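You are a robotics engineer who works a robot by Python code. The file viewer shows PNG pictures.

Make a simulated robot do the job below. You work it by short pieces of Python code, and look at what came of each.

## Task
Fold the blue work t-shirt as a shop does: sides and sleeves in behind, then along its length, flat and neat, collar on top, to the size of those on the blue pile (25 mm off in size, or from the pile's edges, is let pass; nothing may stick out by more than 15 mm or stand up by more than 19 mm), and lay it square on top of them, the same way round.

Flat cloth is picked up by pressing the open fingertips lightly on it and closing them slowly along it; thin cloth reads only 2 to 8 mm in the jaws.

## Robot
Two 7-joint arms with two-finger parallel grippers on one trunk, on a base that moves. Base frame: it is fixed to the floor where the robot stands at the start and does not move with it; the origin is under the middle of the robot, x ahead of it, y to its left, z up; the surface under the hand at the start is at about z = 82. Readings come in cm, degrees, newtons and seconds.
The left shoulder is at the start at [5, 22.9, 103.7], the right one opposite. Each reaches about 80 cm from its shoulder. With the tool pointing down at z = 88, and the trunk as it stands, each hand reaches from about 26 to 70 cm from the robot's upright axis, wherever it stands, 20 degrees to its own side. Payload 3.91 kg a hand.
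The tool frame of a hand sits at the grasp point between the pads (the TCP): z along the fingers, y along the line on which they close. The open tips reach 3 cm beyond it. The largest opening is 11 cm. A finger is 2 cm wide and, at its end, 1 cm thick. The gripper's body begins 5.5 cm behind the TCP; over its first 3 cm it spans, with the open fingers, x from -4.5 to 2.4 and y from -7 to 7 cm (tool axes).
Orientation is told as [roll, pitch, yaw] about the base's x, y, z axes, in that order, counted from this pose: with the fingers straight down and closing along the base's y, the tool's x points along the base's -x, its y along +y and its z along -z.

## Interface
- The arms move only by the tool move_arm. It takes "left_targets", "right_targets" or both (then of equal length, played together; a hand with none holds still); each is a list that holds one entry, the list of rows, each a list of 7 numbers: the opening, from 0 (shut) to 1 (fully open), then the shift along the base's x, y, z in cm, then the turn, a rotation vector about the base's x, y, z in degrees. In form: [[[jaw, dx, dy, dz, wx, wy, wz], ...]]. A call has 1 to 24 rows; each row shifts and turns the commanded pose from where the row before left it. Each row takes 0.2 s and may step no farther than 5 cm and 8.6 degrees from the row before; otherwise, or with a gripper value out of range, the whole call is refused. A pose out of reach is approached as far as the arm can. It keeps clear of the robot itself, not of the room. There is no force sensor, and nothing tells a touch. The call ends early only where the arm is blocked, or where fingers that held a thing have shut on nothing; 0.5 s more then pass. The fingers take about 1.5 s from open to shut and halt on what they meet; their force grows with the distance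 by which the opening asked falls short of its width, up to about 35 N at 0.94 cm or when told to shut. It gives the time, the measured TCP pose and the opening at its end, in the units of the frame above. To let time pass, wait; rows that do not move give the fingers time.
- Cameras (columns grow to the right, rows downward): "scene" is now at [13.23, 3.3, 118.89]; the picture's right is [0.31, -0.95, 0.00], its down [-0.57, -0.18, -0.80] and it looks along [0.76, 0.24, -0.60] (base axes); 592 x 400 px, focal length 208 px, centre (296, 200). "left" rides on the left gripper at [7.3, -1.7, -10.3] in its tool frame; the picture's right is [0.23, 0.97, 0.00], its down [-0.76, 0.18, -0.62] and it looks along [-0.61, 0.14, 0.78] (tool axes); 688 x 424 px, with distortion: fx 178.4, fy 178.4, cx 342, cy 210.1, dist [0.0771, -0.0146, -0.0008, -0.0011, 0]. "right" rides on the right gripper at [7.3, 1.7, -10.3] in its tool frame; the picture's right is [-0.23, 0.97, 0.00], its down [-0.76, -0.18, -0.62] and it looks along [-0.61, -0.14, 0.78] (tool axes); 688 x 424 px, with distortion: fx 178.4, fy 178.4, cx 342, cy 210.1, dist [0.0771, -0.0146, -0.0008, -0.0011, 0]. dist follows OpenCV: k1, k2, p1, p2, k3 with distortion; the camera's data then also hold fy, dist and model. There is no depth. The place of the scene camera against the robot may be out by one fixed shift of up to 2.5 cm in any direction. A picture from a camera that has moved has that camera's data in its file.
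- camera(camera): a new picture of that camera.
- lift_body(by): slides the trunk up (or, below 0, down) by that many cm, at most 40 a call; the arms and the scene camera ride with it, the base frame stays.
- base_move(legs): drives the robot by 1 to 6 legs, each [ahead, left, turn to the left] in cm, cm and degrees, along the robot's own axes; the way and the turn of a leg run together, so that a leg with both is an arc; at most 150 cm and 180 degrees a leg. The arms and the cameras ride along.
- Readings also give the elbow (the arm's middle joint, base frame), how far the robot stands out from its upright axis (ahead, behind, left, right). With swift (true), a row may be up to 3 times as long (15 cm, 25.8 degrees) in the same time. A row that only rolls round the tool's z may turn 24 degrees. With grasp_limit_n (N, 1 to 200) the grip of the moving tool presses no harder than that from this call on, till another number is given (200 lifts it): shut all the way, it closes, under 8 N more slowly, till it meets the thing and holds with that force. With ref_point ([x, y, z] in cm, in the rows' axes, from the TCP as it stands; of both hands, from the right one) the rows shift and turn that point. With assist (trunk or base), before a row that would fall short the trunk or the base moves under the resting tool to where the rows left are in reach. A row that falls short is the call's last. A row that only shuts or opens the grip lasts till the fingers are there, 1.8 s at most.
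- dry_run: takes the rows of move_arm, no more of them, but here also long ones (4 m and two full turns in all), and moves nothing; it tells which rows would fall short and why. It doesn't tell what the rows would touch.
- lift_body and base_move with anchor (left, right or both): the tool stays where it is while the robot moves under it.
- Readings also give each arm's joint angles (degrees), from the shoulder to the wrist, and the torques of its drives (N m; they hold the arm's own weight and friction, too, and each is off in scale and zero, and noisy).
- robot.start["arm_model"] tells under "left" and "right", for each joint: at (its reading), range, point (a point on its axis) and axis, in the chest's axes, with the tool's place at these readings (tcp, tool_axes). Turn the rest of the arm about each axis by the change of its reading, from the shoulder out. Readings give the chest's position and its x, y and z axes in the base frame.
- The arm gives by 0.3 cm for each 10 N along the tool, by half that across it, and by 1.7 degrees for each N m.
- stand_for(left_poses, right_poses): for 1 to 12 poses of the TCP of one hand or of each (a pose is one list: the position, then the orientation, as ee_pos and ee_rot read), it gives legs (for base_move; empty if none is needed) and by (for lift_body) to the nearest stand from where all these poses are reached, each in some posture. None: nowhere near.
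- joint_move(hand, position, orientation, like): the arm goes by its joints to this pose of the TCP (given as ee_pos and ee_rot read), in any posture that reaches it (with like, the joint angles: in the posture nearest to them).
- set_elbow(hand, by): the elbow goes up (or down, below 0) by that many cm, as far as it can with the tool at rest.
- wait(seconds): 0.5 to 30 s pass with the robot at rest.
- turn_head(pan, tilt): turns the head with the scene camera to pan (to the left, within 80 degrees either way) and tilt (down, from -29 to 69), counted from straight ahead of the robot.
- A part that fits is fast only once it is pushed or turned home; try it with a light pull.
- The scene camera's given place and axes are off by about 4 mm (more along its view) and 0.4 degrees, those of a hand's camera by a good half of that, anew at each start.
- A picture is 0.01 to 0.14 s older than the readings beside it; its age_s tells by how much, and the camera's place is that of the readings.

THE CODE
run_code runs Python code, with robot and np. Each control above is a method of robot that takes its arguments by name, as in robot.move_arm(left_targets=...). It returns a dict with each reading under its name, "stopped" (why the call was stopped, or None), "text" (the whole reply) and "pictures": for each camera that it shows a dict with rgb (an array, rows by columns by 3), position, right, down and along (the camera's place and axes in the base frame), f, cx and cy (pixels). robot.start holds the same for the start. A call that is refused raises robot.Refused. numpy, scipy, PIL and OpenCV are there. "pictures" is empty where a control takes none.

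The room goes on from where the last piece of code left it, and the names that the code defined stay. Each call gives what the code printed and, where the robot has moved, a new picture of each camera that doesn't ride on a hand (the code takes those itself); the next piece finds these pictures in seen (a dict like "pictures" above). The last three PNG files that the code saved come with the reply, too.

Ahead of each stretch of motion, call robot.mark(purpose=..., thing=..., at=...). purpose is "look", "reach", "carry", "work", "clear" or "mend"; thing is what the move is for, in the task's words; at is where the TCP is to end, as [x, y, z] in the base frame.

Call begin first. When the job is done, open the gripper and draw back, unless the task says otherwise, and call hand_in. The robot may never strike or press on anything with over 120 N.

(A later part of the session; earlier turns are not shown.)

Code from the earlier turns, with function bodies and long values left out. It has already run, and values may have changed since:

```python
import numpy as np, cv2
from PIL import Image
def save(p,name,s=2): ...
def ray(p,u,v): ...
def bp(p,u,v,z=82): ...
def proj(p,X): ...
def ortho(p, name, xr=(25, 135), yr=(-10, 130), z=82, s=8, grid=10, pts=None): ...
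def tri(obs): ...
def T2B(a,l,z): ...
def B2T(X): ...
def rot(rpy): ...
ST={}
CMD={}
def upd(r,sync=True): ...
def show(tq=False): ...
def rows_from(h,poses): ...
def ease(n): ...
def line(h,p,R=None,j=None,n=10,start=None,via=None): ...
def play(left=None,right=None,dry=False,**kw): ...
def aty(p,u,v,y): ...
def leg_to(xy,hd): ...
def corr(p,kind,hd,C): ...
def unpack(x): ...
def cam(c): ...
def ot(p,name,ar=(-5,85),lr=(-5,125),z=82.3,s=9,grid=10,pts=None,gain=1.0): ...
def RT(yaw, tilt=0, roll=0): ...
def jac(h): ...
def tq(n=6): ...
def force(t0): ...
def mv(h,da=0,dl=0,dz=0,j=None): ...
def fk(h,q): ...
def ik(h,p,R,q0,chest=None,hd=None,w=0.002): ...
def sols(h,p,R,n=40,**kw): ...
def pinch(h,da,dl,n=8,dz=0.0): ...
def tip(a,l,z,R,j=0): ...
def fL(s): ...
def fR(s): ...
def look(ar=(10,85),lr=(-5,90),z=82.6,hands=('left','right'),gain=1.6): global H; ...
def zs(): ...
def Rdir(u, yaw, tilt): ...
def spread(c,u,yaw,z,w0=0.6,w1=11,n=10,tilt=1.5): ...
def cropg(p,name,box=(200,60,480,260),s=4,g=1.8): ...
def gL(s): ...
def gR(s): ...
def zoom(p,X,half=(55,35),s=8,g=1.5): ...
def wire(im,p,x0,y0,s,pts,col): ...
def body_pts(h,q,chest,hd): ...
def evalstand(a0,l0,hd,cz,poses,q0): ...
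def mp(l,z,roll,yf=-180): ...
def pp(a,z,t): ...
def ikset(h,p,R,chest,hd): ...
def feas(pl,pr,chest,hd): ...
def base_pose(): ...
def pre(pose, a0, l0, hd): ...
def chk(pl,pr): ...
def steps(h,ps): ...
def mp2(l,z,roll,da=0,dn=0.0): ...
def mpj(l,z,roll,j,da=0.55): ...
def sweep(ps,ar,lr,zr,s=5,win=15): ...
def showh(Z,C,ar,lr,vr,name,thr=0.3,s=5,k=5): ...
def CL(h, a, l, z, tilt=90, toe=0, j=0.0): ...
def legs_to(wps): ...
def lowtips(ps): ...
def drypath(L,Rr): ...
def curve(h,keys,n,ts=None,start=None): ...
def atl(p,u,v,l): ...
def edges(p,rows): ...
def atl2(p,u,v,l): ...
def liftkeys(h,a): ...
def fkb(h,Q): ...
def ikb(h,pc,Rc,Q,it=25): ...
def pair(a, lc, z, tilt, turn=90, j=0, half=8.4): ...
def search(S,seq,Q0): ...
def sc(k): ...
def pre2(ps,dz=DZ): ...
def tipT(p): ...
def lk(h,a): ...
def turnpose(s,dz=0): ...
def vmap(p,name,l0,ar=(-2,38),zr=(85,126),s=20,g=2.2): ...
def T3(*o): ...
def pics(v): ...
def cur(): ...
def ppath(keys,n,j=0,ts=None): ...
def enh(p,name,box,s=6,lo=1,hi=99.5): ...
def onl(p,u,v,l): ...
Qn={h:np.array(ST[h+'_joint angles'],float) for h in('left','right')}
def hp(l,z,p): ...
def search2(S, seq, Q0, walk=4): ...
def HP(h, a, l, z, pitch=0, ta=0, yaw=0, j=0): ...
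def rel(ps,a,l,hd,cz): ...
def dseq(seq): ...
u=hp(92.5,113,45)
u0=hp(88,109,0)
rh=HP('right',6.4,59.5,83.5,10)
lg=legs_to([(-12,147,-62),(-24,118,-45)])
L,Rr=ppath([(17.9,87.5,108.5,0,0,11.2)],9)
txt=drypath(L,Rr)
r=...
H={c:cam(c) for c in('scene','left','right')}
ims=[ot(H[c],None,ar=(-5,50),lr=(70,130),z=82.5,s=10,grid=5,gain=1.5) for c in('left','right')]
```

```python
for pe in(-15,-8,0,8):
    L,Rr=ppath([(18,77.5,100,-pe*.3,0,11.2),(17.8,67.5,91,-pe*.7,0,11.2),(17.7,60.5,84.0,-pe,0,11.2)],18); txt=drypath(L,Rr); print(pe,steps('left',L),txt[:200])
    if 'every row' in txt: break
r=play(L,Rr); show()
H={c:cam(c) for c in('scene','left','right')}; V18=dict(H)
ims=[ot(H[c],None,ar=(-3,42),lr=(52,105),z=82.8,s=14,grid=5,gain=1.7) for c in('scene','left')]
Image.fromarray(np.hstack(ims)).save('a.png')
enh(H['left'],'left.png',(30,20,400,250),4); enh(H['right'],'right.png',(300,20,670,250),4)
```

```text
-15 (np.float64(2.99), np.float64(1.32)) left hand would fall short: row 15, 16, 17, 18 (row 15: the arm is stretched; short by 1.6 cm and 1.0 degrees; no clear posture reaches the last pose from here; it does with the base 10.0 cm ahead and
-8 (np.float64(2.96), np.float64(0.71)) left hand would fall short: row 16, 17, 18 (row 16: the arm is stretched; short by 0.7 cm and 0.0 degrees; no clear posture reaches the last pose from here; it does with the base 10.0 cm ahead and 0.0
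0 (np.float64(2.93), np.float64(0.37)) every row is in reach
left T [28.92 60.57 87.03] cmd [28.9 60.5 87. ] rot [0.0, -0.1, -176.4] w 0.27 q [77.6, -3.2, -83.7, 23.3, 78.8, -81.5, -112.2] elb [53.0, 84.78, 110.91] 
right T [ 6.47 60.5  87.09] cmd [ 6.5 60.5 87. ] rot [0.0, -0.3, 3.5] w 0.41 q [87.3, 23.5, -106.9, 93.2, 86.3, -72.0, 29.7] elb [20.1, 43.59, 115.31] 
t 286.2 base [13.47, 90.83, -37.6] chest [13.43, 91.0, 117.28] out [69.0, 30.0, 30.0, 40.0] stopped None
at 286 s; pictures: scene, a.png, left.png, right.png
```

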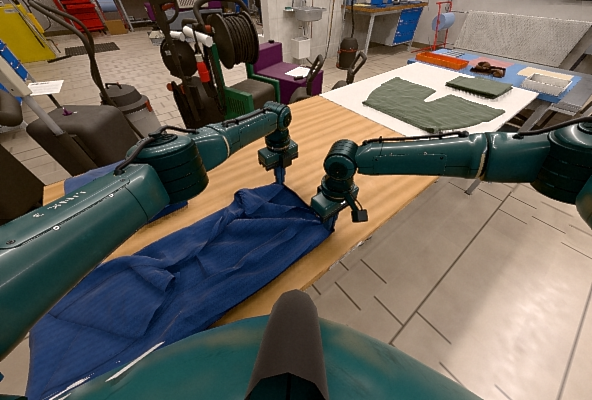

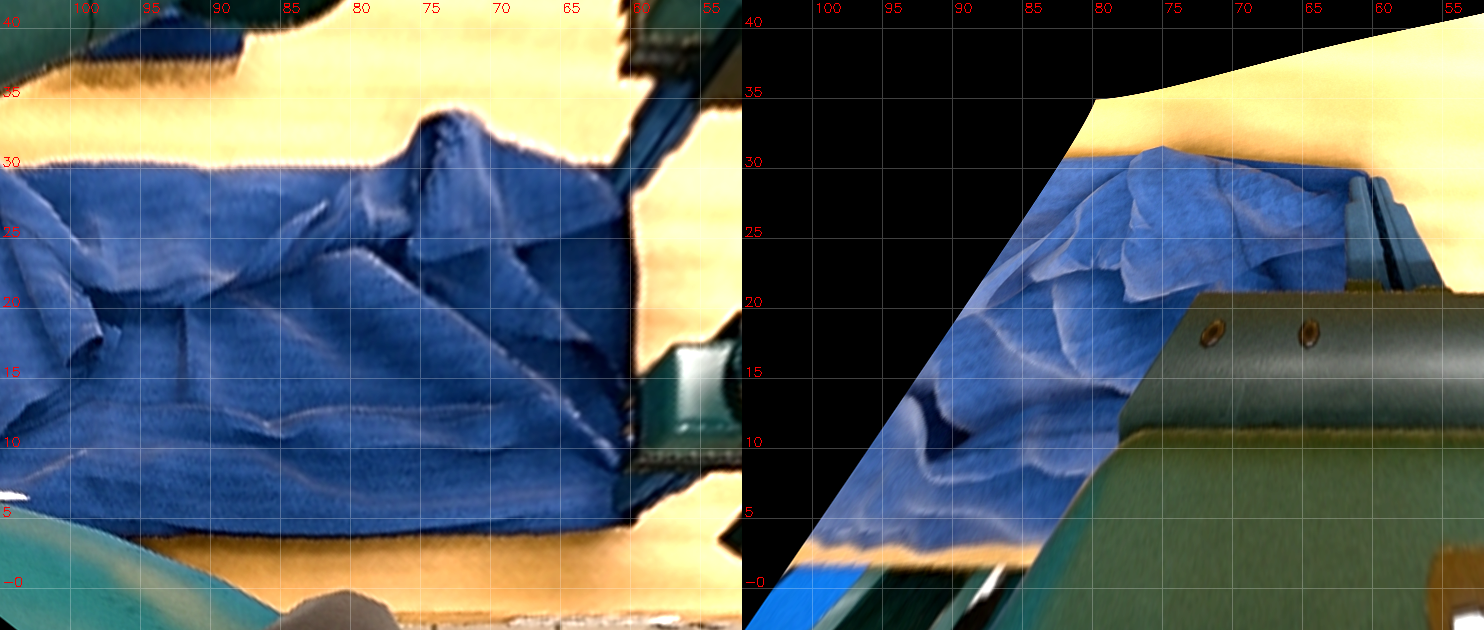

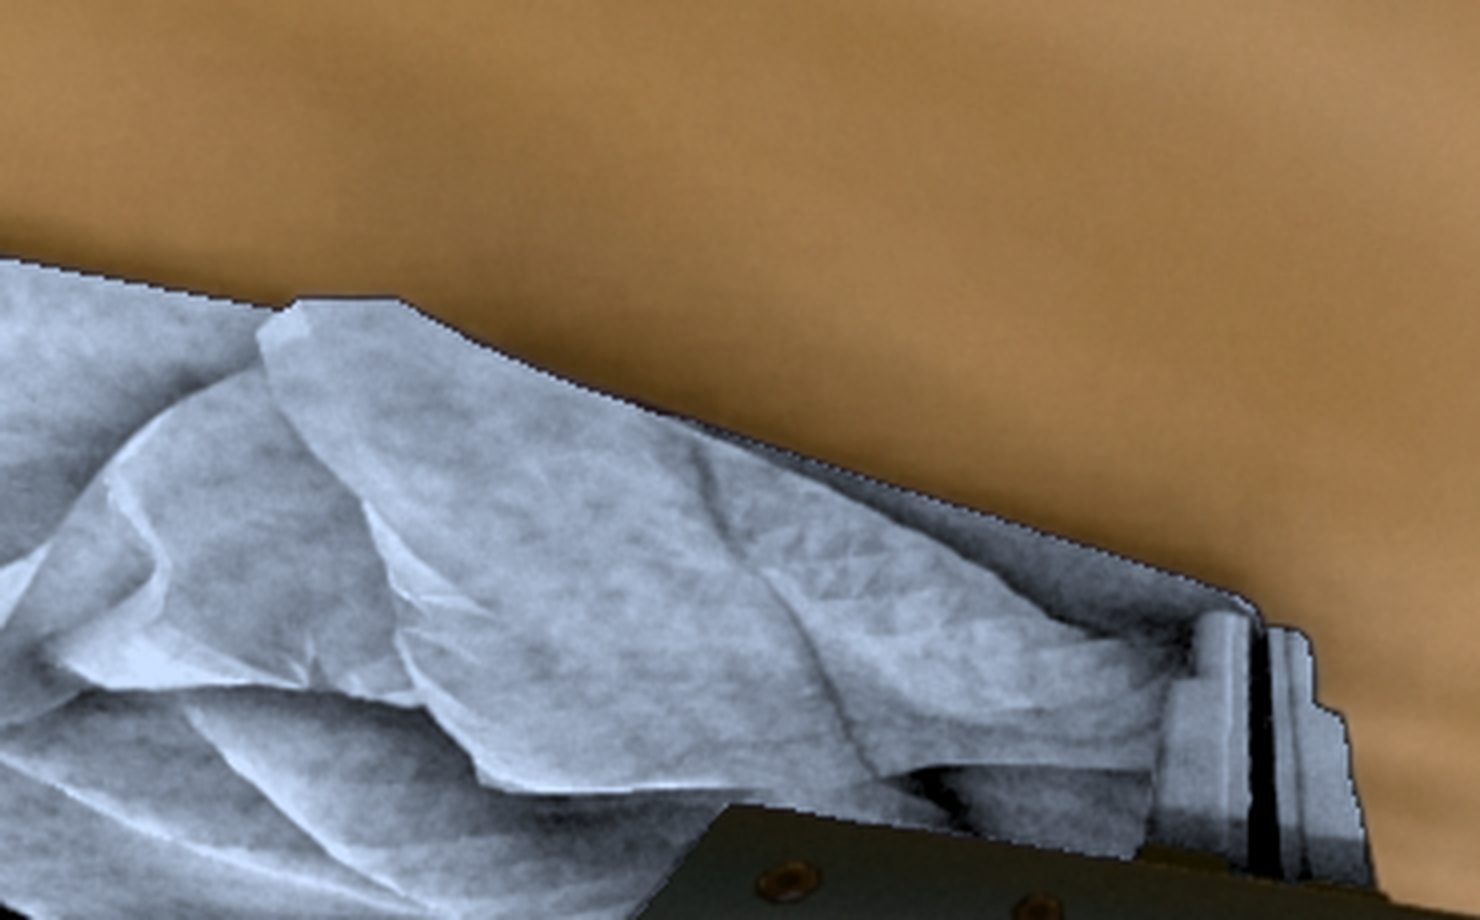

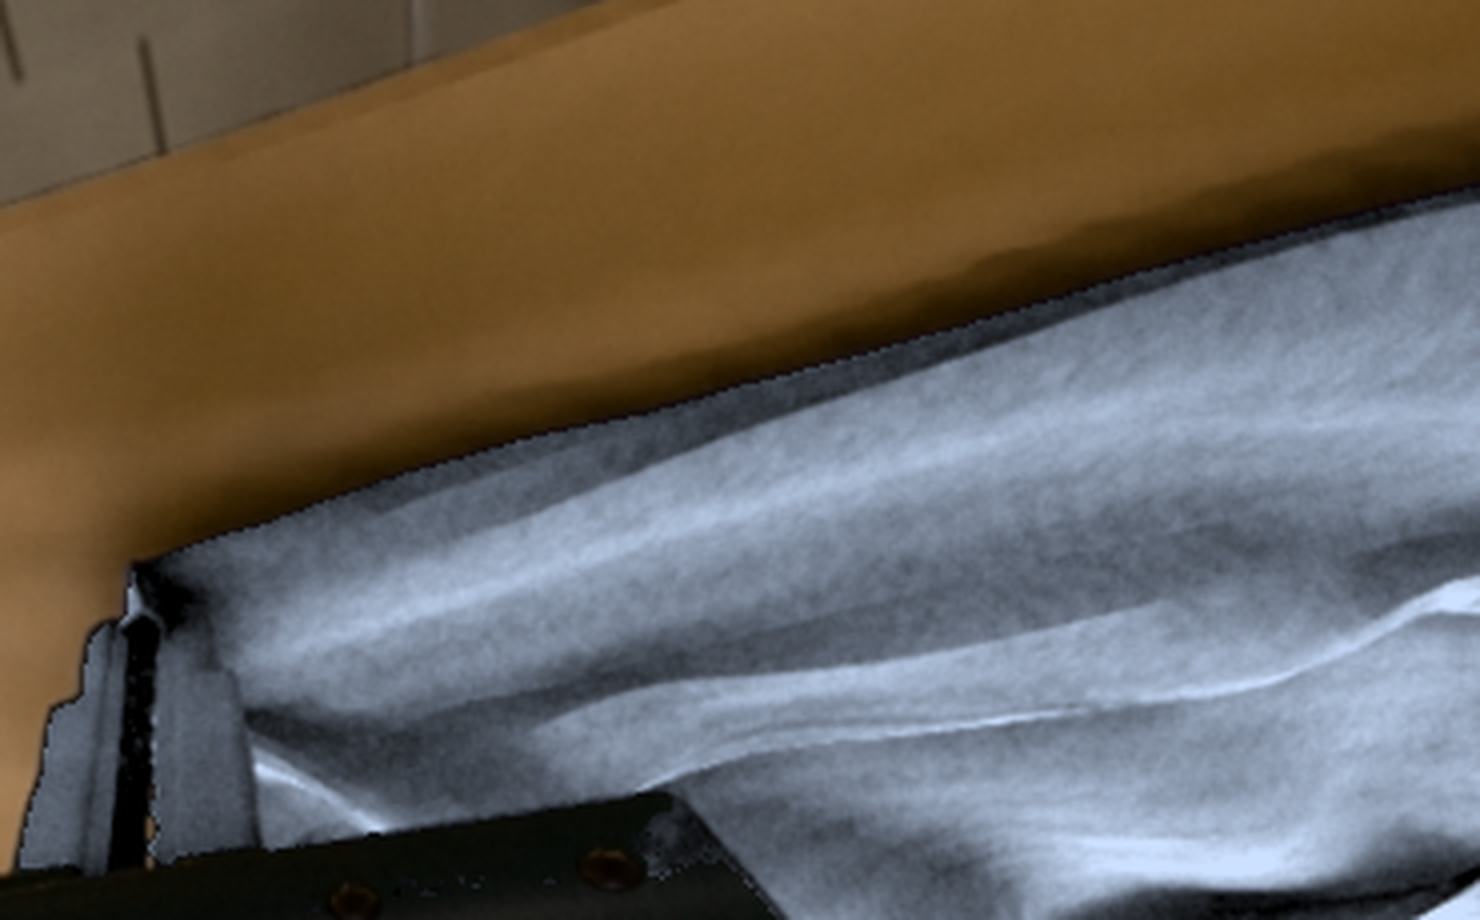

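```python
enh(H['scene'],'s.png',(20,170,345,400),5)
def avg(c,n=6):
    p=cam(c); p['rgb']=np.mean([p['rgb']]+[cam(c)['rgb'] for _ in range(n-1)],0); return p
def ote(p,name,ar,lr,z,s=16,grid=5):
    q=dict(p); im=p['rgb'].astype(np.float32); b=im[...,2]>im[...,0]*1.3; b&=im[...,2]>im[...,1]*1.25; g=im.mean(2)
    m=ot({**p,'rgb':np.dstack([g,b*255.,g])},None,ar=ar,lr=lr,z=z,s=3,grid=0); a0,a1=np.percentile(m[...,0][m[...,1]>200],[1,99.5])
    g=np.clip((g-a0)/(a1-a0),0,1)**0.8*255; q['rgb']=np.where(b[...,None],g[...,None]*np.array([.8,.88,1]),im*.8)
    return ot(q,name,ar=ar,lr=lr,z=z,s=s,grid=grid)
ote(H['scene'],'a.png',(-3,42),(52,128),83,s=19)
```

```text
at 286 s; pictures: s.png, a.png
```

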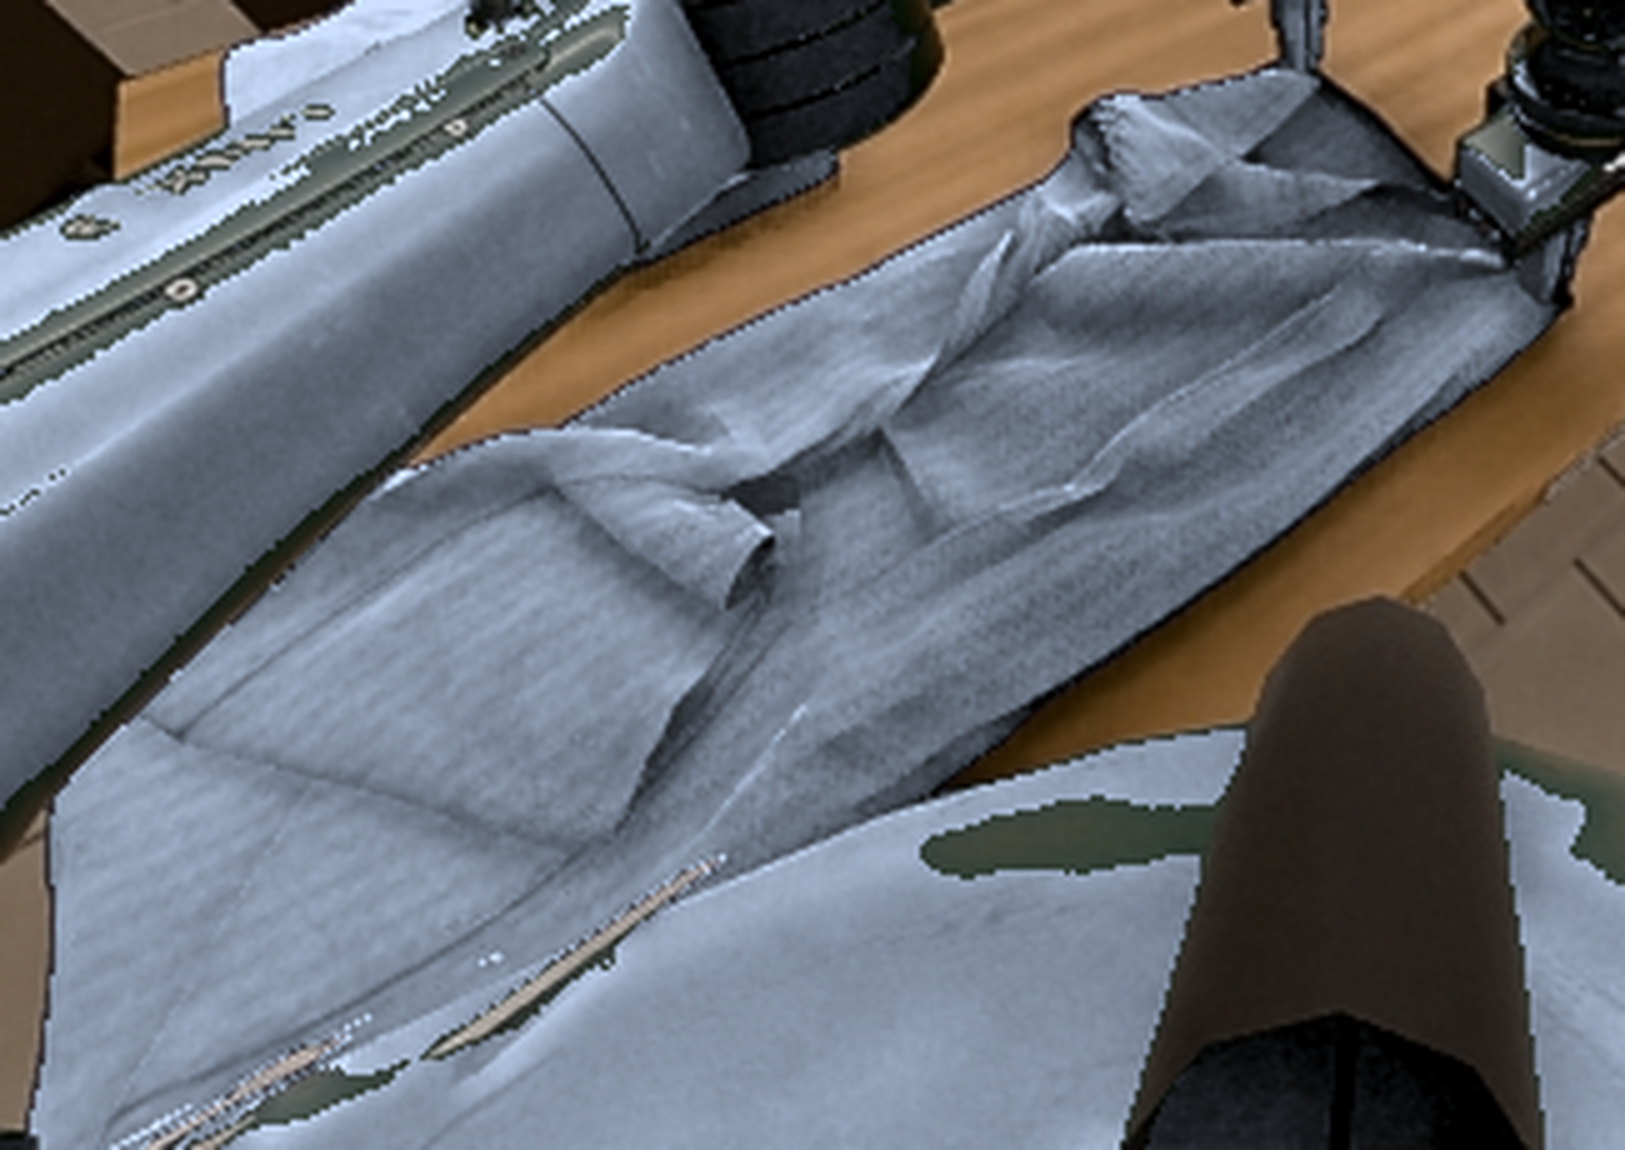

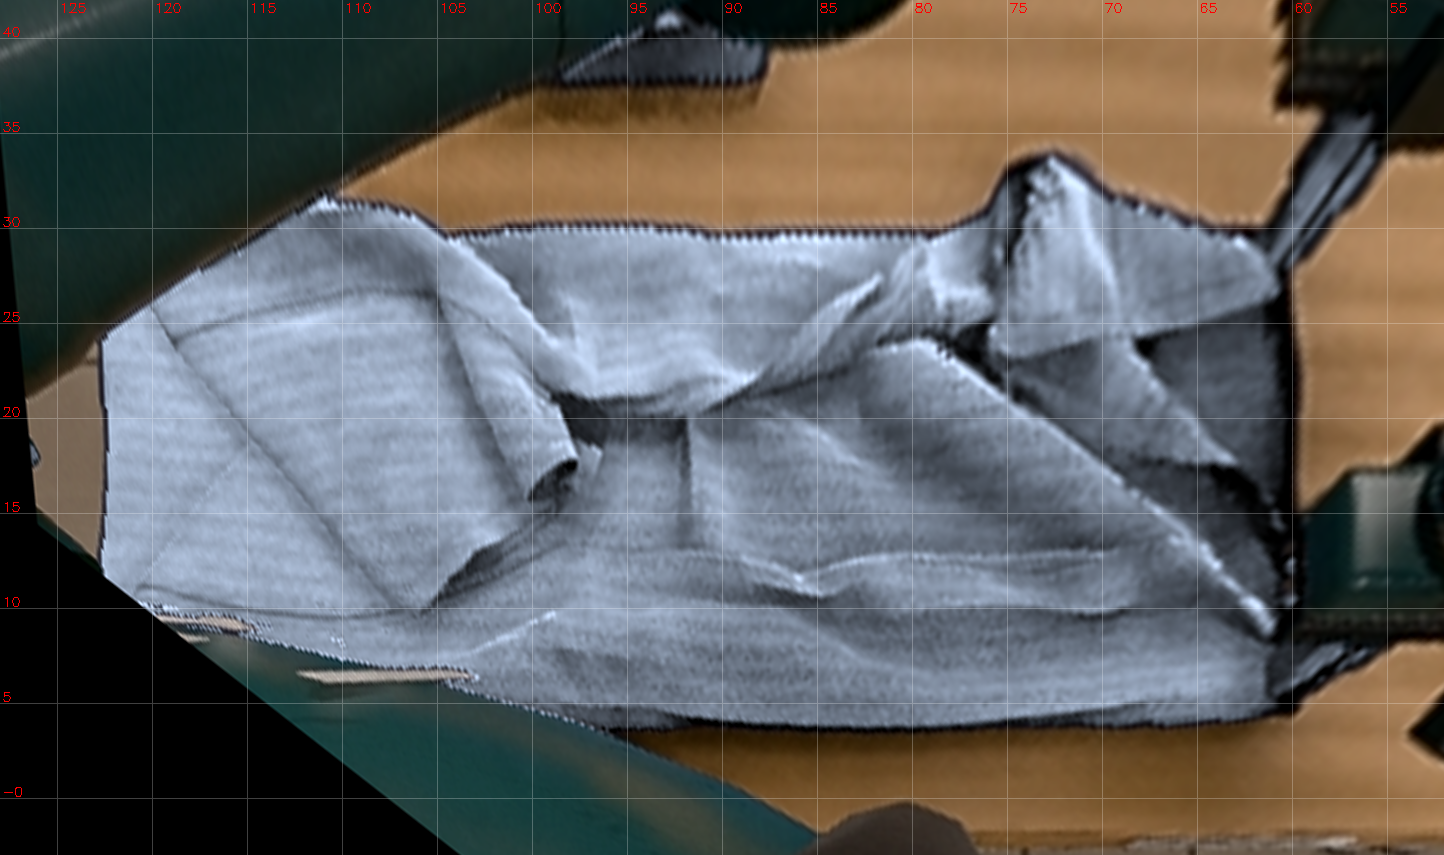

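```python
L=[HP('left',28.9,60.5,84,j=.15),HP('left',28.9,60.4,84.3,j=.25)]
L+=curve('left',[HP('left',28.7,60.6,88,j=.3),HP('left',25.5,68.7,95,j=.4)],9,ts=[0,.35,1],start=L[-1])
print(robot.dry_run(left_targets=[rows_from('left',L)])['text'])
robot.mark(purpose='mend',thing='side seam of the blue work t-shirt',at=[float(x) for x in HP('left',25.5,68.7,84)[0]])
r=play(L); show()
H={c:cam(c) for c in('scene','left','right')}; V19=dict(H)
ote(H['left'],'left.png',(0,40),(54,100),84,s=22); ote(H['scene'],'a.png',(0,40),(54,100),84,s=22); enh(H['left'],'l2.png',(200,80,460,250),5)
```

```text
every row is in reach
left T [25.51 68.74 98.05] cmd [25.5 68.7 98. ] rot [0.0, 0.2, -176.9] w 4.43 q [83.6, 23.5, -80.2, 75.3, 82.2, -95.4, -88.4] elb [60.8, 96.81, 114.5] 
right T [ 6.48 60.5  87.05] cmd [ 6.5 60.5 87. ] rot [0.0, -0.3, 3.4] w 0.41 q [87.2, 23.4, -107.0, 93.1, 86.1, -71.9, 29.7] elb [20.1, 43.71, 115.4] 
t 289.5 base [13.47, 90.83, -37.6] chest [13.43, 90.97, 117.41] out [61.0, 30.0, 40.0, 40.0] stopped None
at 290 s; pictures: scene, left.png, a.png, l2.png
```

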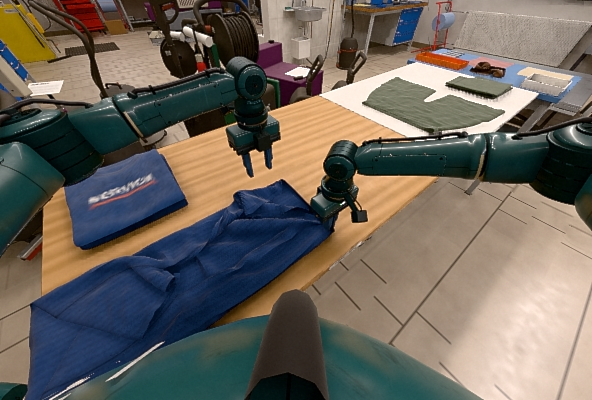

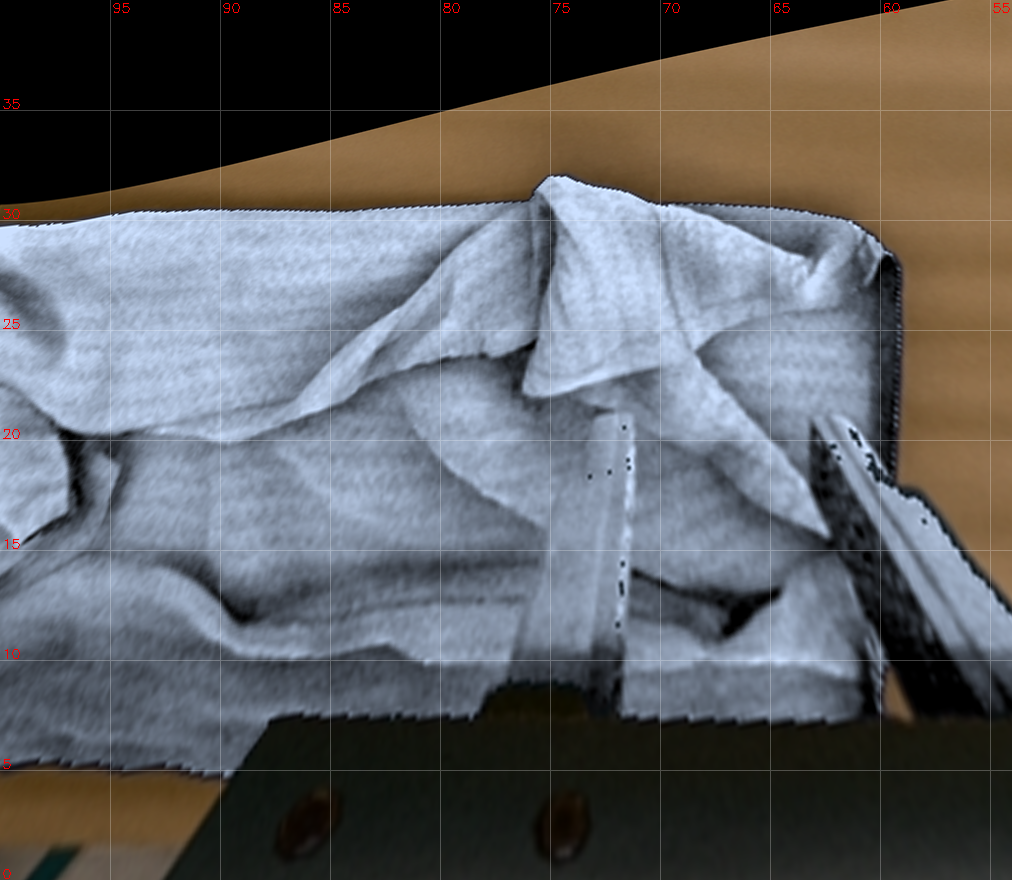

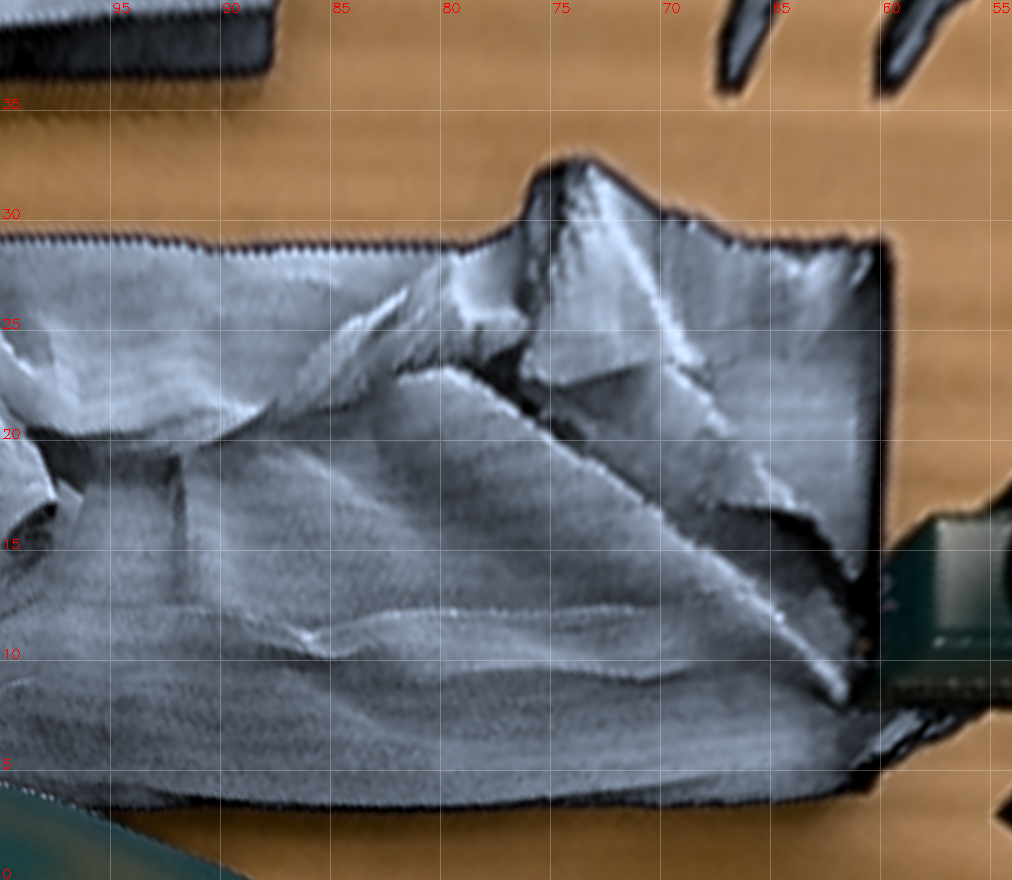

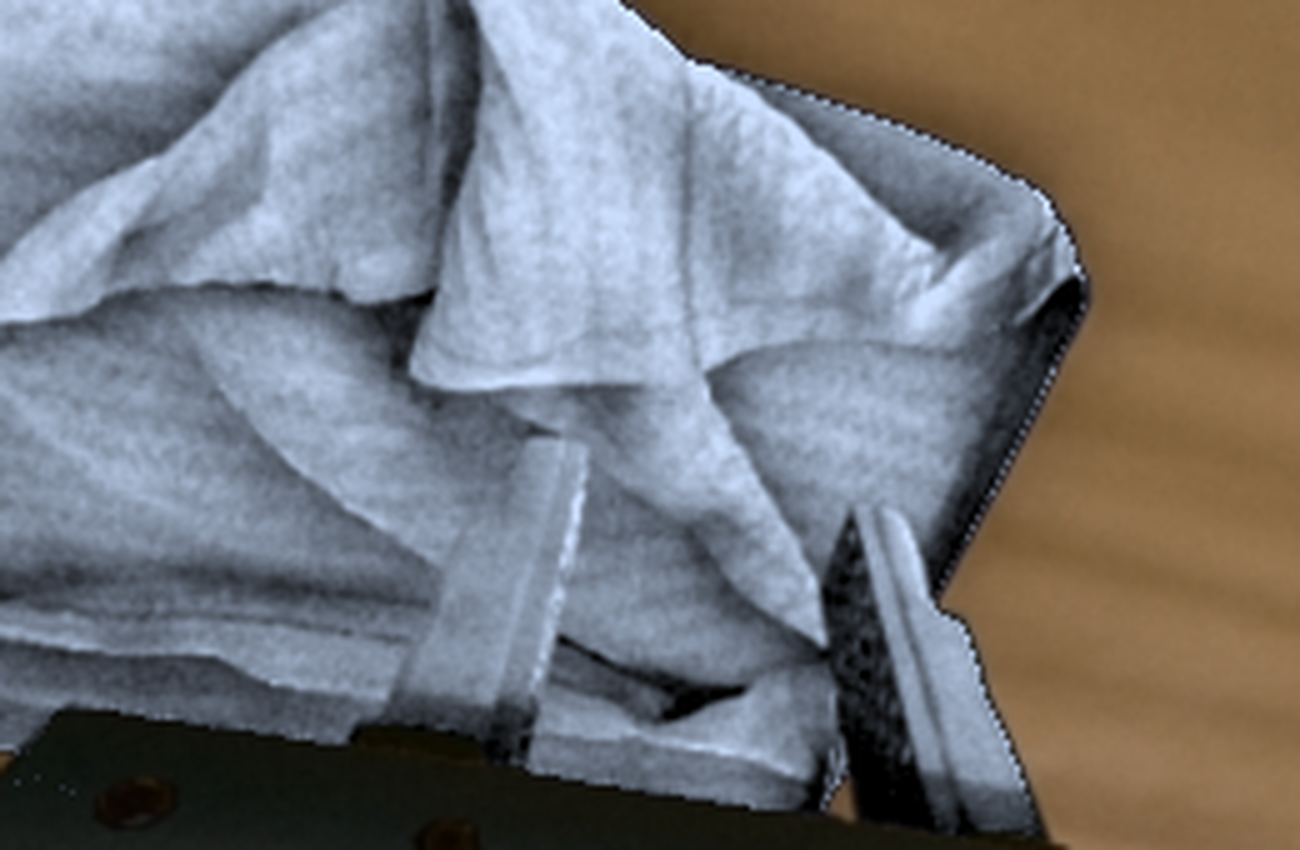

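```python
def t2(a,b):
    X,e=tri([(V18['left'],30+a[0]/4,20+a[1]/4),(V19['left'],200+b[0]/5,80+b[1]/5)]); return B2T(X).round(2),e
print('seam end',t2((878,778),(703,372)),'seam top',t2((695,440),(688,70)),'turn',t2((485,785),(415,378)))
Z,C=sweep([V18['left'],V19['left']],(20,33),(62,80),(81.5,88),win=10); showh(Z,C,(20,33),(62,80),(82,87),'h.png',k=10)
```

```text
seam end (array([23.86, 68.37, 83.76]), [0.14, 0.14]) seam top (array([30.75, 70.34, 83.89]), [0.2, 0.2]) turn (array([22.27, 76.04, 84.35]), [0.0, 0.0])
at 290 s; pictures: h.png
```

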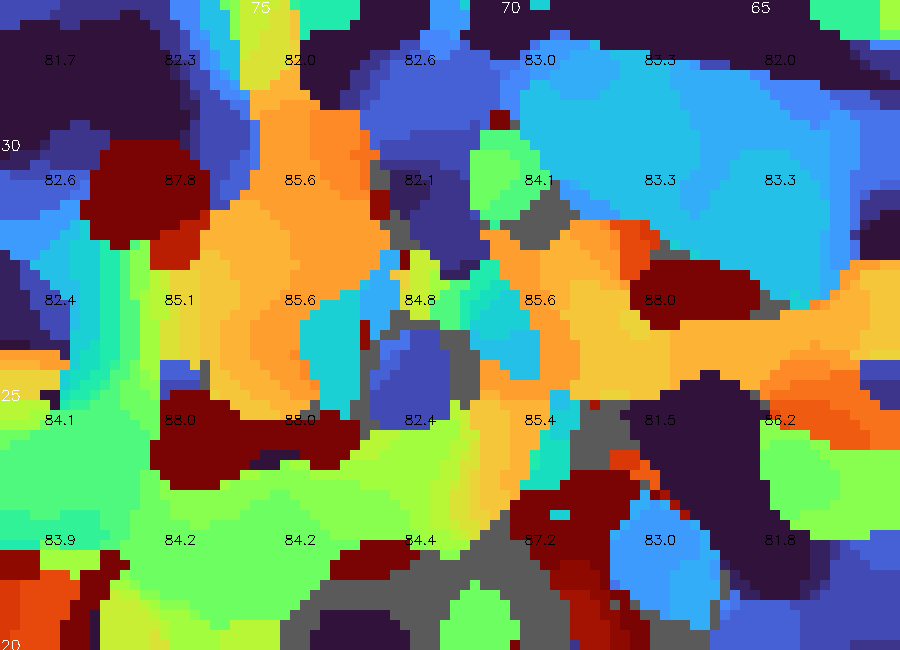

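```python
T0=tq()
L=line('left',HP('left',25.6,68.9,82.8)[0],HP('left',0,0,0)[1],.38,9)
L+=[HP('left',25.6,68.9,82.8,j=.38*(1-s)) for s in(0,.12,.28,.46,.64,.82,1,1,1)]
r=play(L); show(); print(force(T0))
if ST['left_width']>0.12:
    L=curve('left',[HP('left',25.8,68.6,85.5),HP('left',27.5,67,89.5,0,8)],7); r=play(L); show()
H={c:cam(c) for c in('scene','left','right')}
enh(H['left'],'left.png',(200,60,460,250),5); enh(H['scene'],'s.png',(170,130,345,290),7)
```

```text
left T [25.62 68.97 85.89] cmd [25.6 68.9 85.8] rot [-0.1, 0.0, -176.6] w 0.25 q [73.0, 22.0, -85.2, 70.0, 75.8, -83.3, -90.8] elb [59.69, 96.59, 108.9] 
right T [ 6.48 60.53 87.07] cmd [ 6.5 60.5 87. ] rot [0.0, -0.3, 3.5] w 0.41 q [87.2, 23.4, -107.0, 93.1, 86.1, -71.9, 29.7] elb [20.1, 43.71, 115.4] 
t 299.3 base [13.47, 90.83, -37.6] chest [13.41, 91.0, 117.41] out [61.0, 30.0, 39.0, 40.0] stopped None
{'left': array([0.3, 2. , 2.2]), 'right': array([-0.1, -0.1,  0.7])}
left T [27.14 67.06 92.48] cmd [27.08 67.   92.47] rot [0.2, 7.9, -176.5] w 0.25 q [80.5, 20.1, -85.9, 71.2, 73.4, -88.0, -87.8] elb [60.01, 95.19, 112.68] 
right T [ 6.49 60.52 87.06] cmd [ 6.5 60.5 87. ] rot [0.0, -0.3, 3.5] w 0.41 q [87.1, 23.4, -107.0, 93.1, 86.1, -71.8, 29.7] elb [20.1, 43.71, 115.4] 
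t 301.1 base [13.47, 90.83, -37.6] chest [13.44, 90.98, 117.44] out [62.0, 30.0, 38.0, 40.0] stopped None
at 301 s; pictures: scene, left.png, s.png
```

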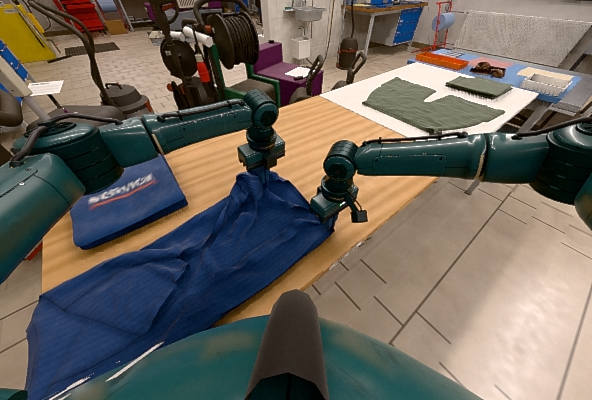

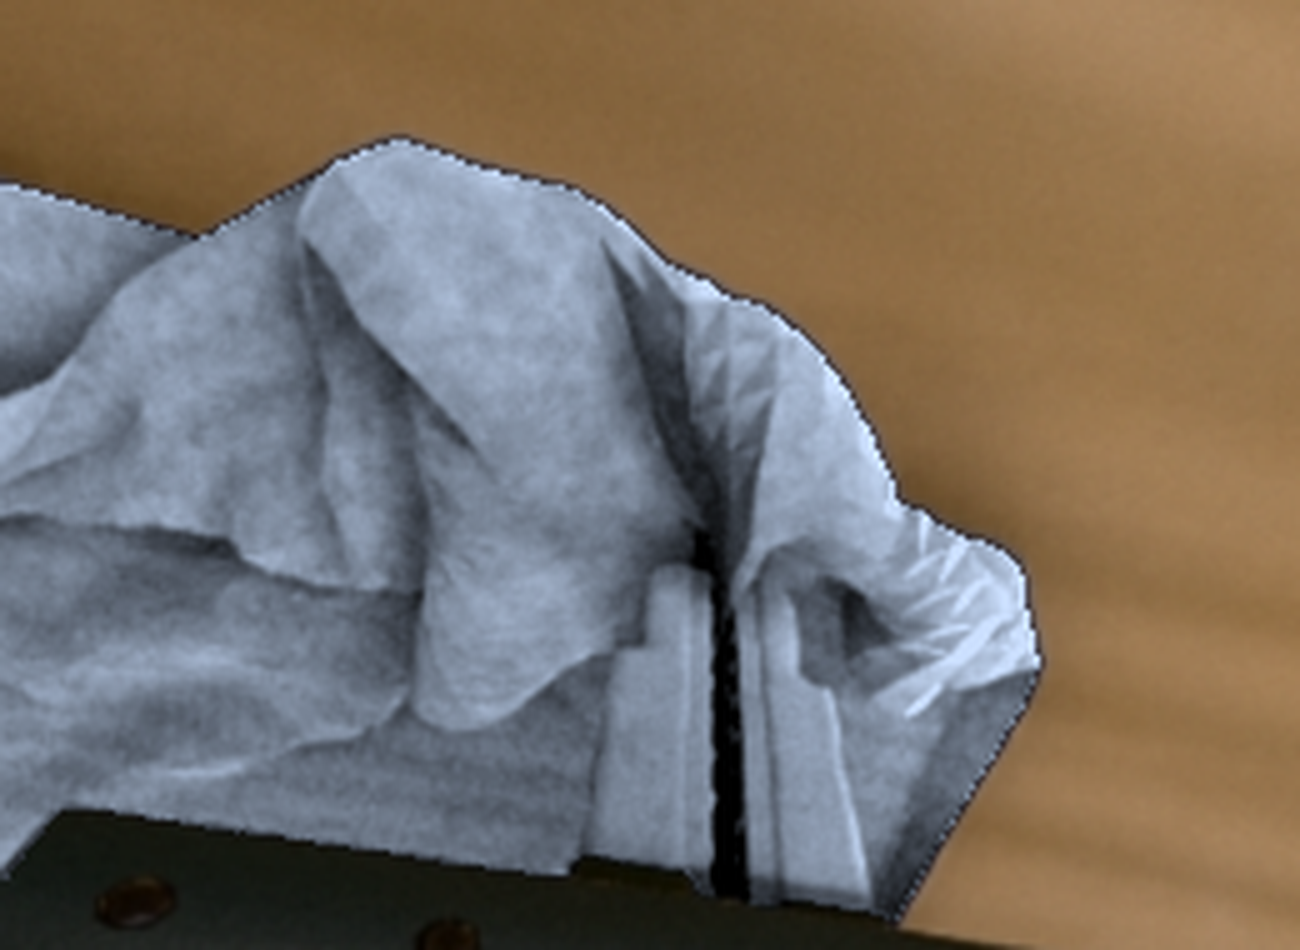

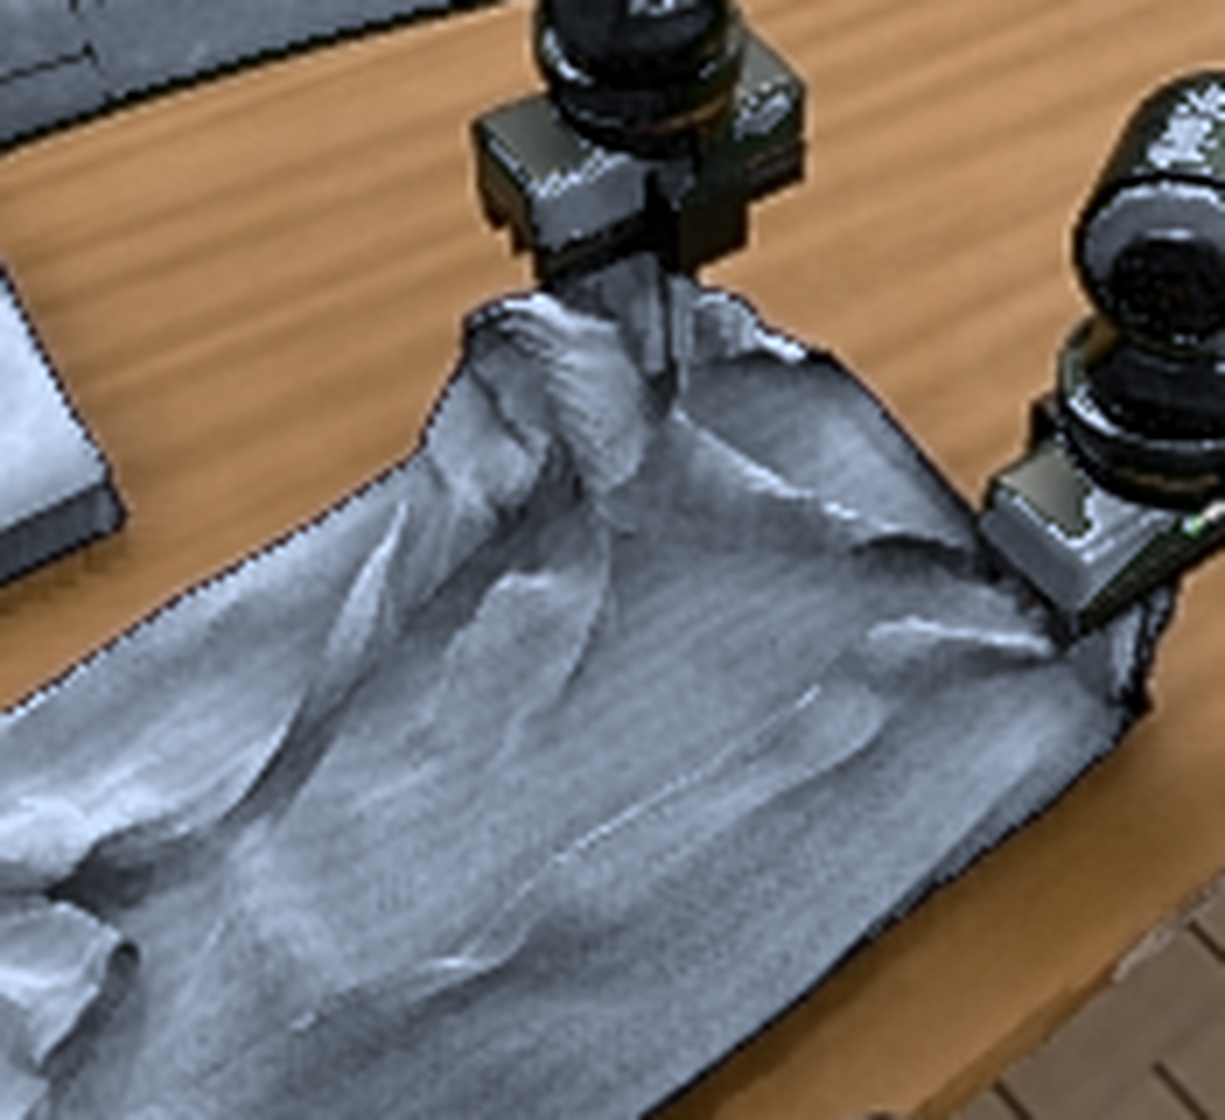

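```python
p=avg('scene',4); enh(p,'s.png',(228,160,325,225),13); print([np.round(x,1) for x in proj(p,T2B(*tipT(CMD['left'])))])
enh(H['left'],'left.png',(290,140,410,240),10); enh(H['right'],'right.png',(300,120,520,260),5)
```

```text
[np.float64(263.8), np.float64(178.2)]
at 302 s; pictures: s.png, left.png, right.png
```

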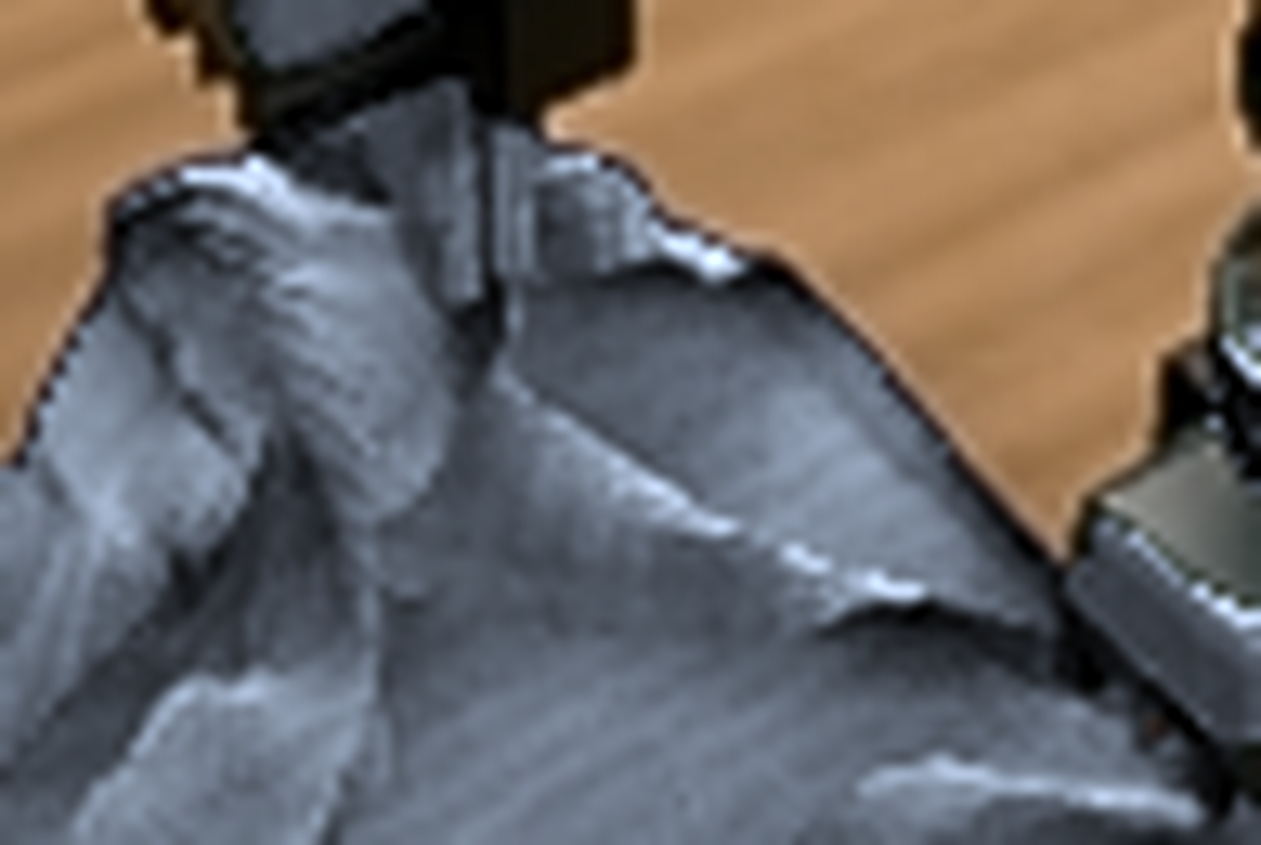

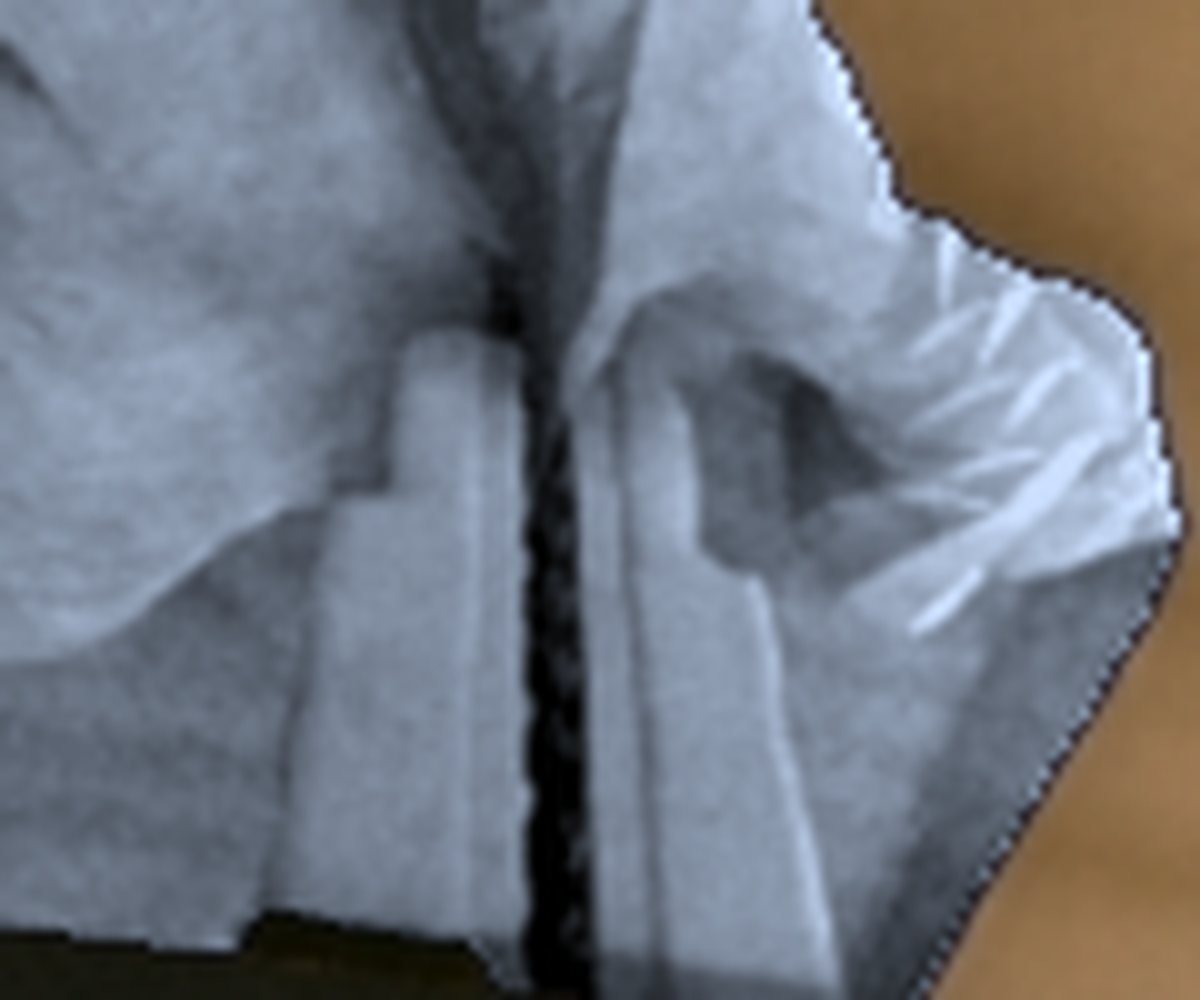

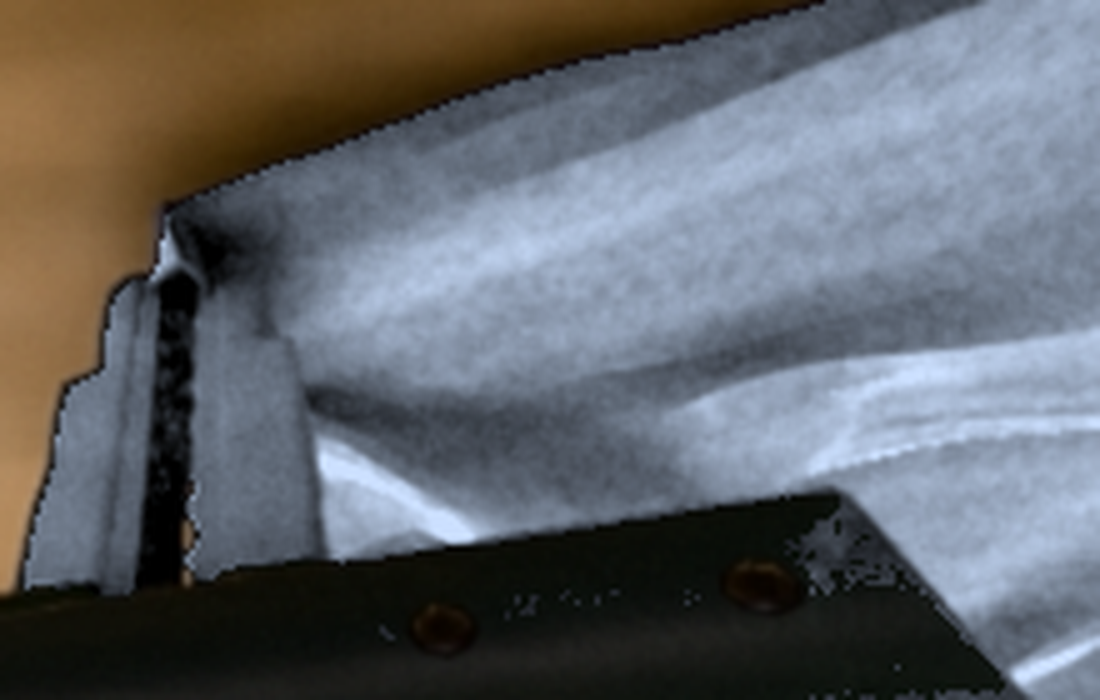

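```python
L=[tuple(CMD['left'])]*2+curve('left',[HP('left',33,65,92,0,18,20)],10)
print(robot.dry_run(left_targets=[rows_from('left',L)])['text'])
T0=tq(); r=play(L,grasp_limit_n=2.5); show(); print(force(T0))
H={c:cam(c) for c in('scene','left','right')}
enh(H['left'],'left.png',(200,60,460,250),5); enh(H['scene'],'s.png',(170,130,345,290),7)
```

```text
every row is in reach
left T [32.13 65.07 94.93] cmd [32.07 65.   94.85] rot [6.5, 16.8, -155.7] w 0.31 q [83.2, 15.9, -86.2, 62.0, 65.4, -87.4, -72.6] elb [59.3, 93.01, 114.01] 
right T [ 6.48 60.52 87.06] cmd [ 6.5 60.5 87. ] rot [0.0, -0.3, 3.5] w 0.41 q [87.1, 23.4, -107.0, 93.1, 86.1, -71.9, 29.7] elb [20.1, 43.71, 115.4] 
t 304.7 base [13.47, 90.83, -37.6] chest [13.43, 90.98, 117.44] out [66.0, 30.0, 36.0, 40.0] stopped None
{'left': array([ 0.5, -0.4,  0.3]), 'right': array([-0.3,  0.4, -0.3])}
at 305 s; pictures: scene, left.png, s.png
```

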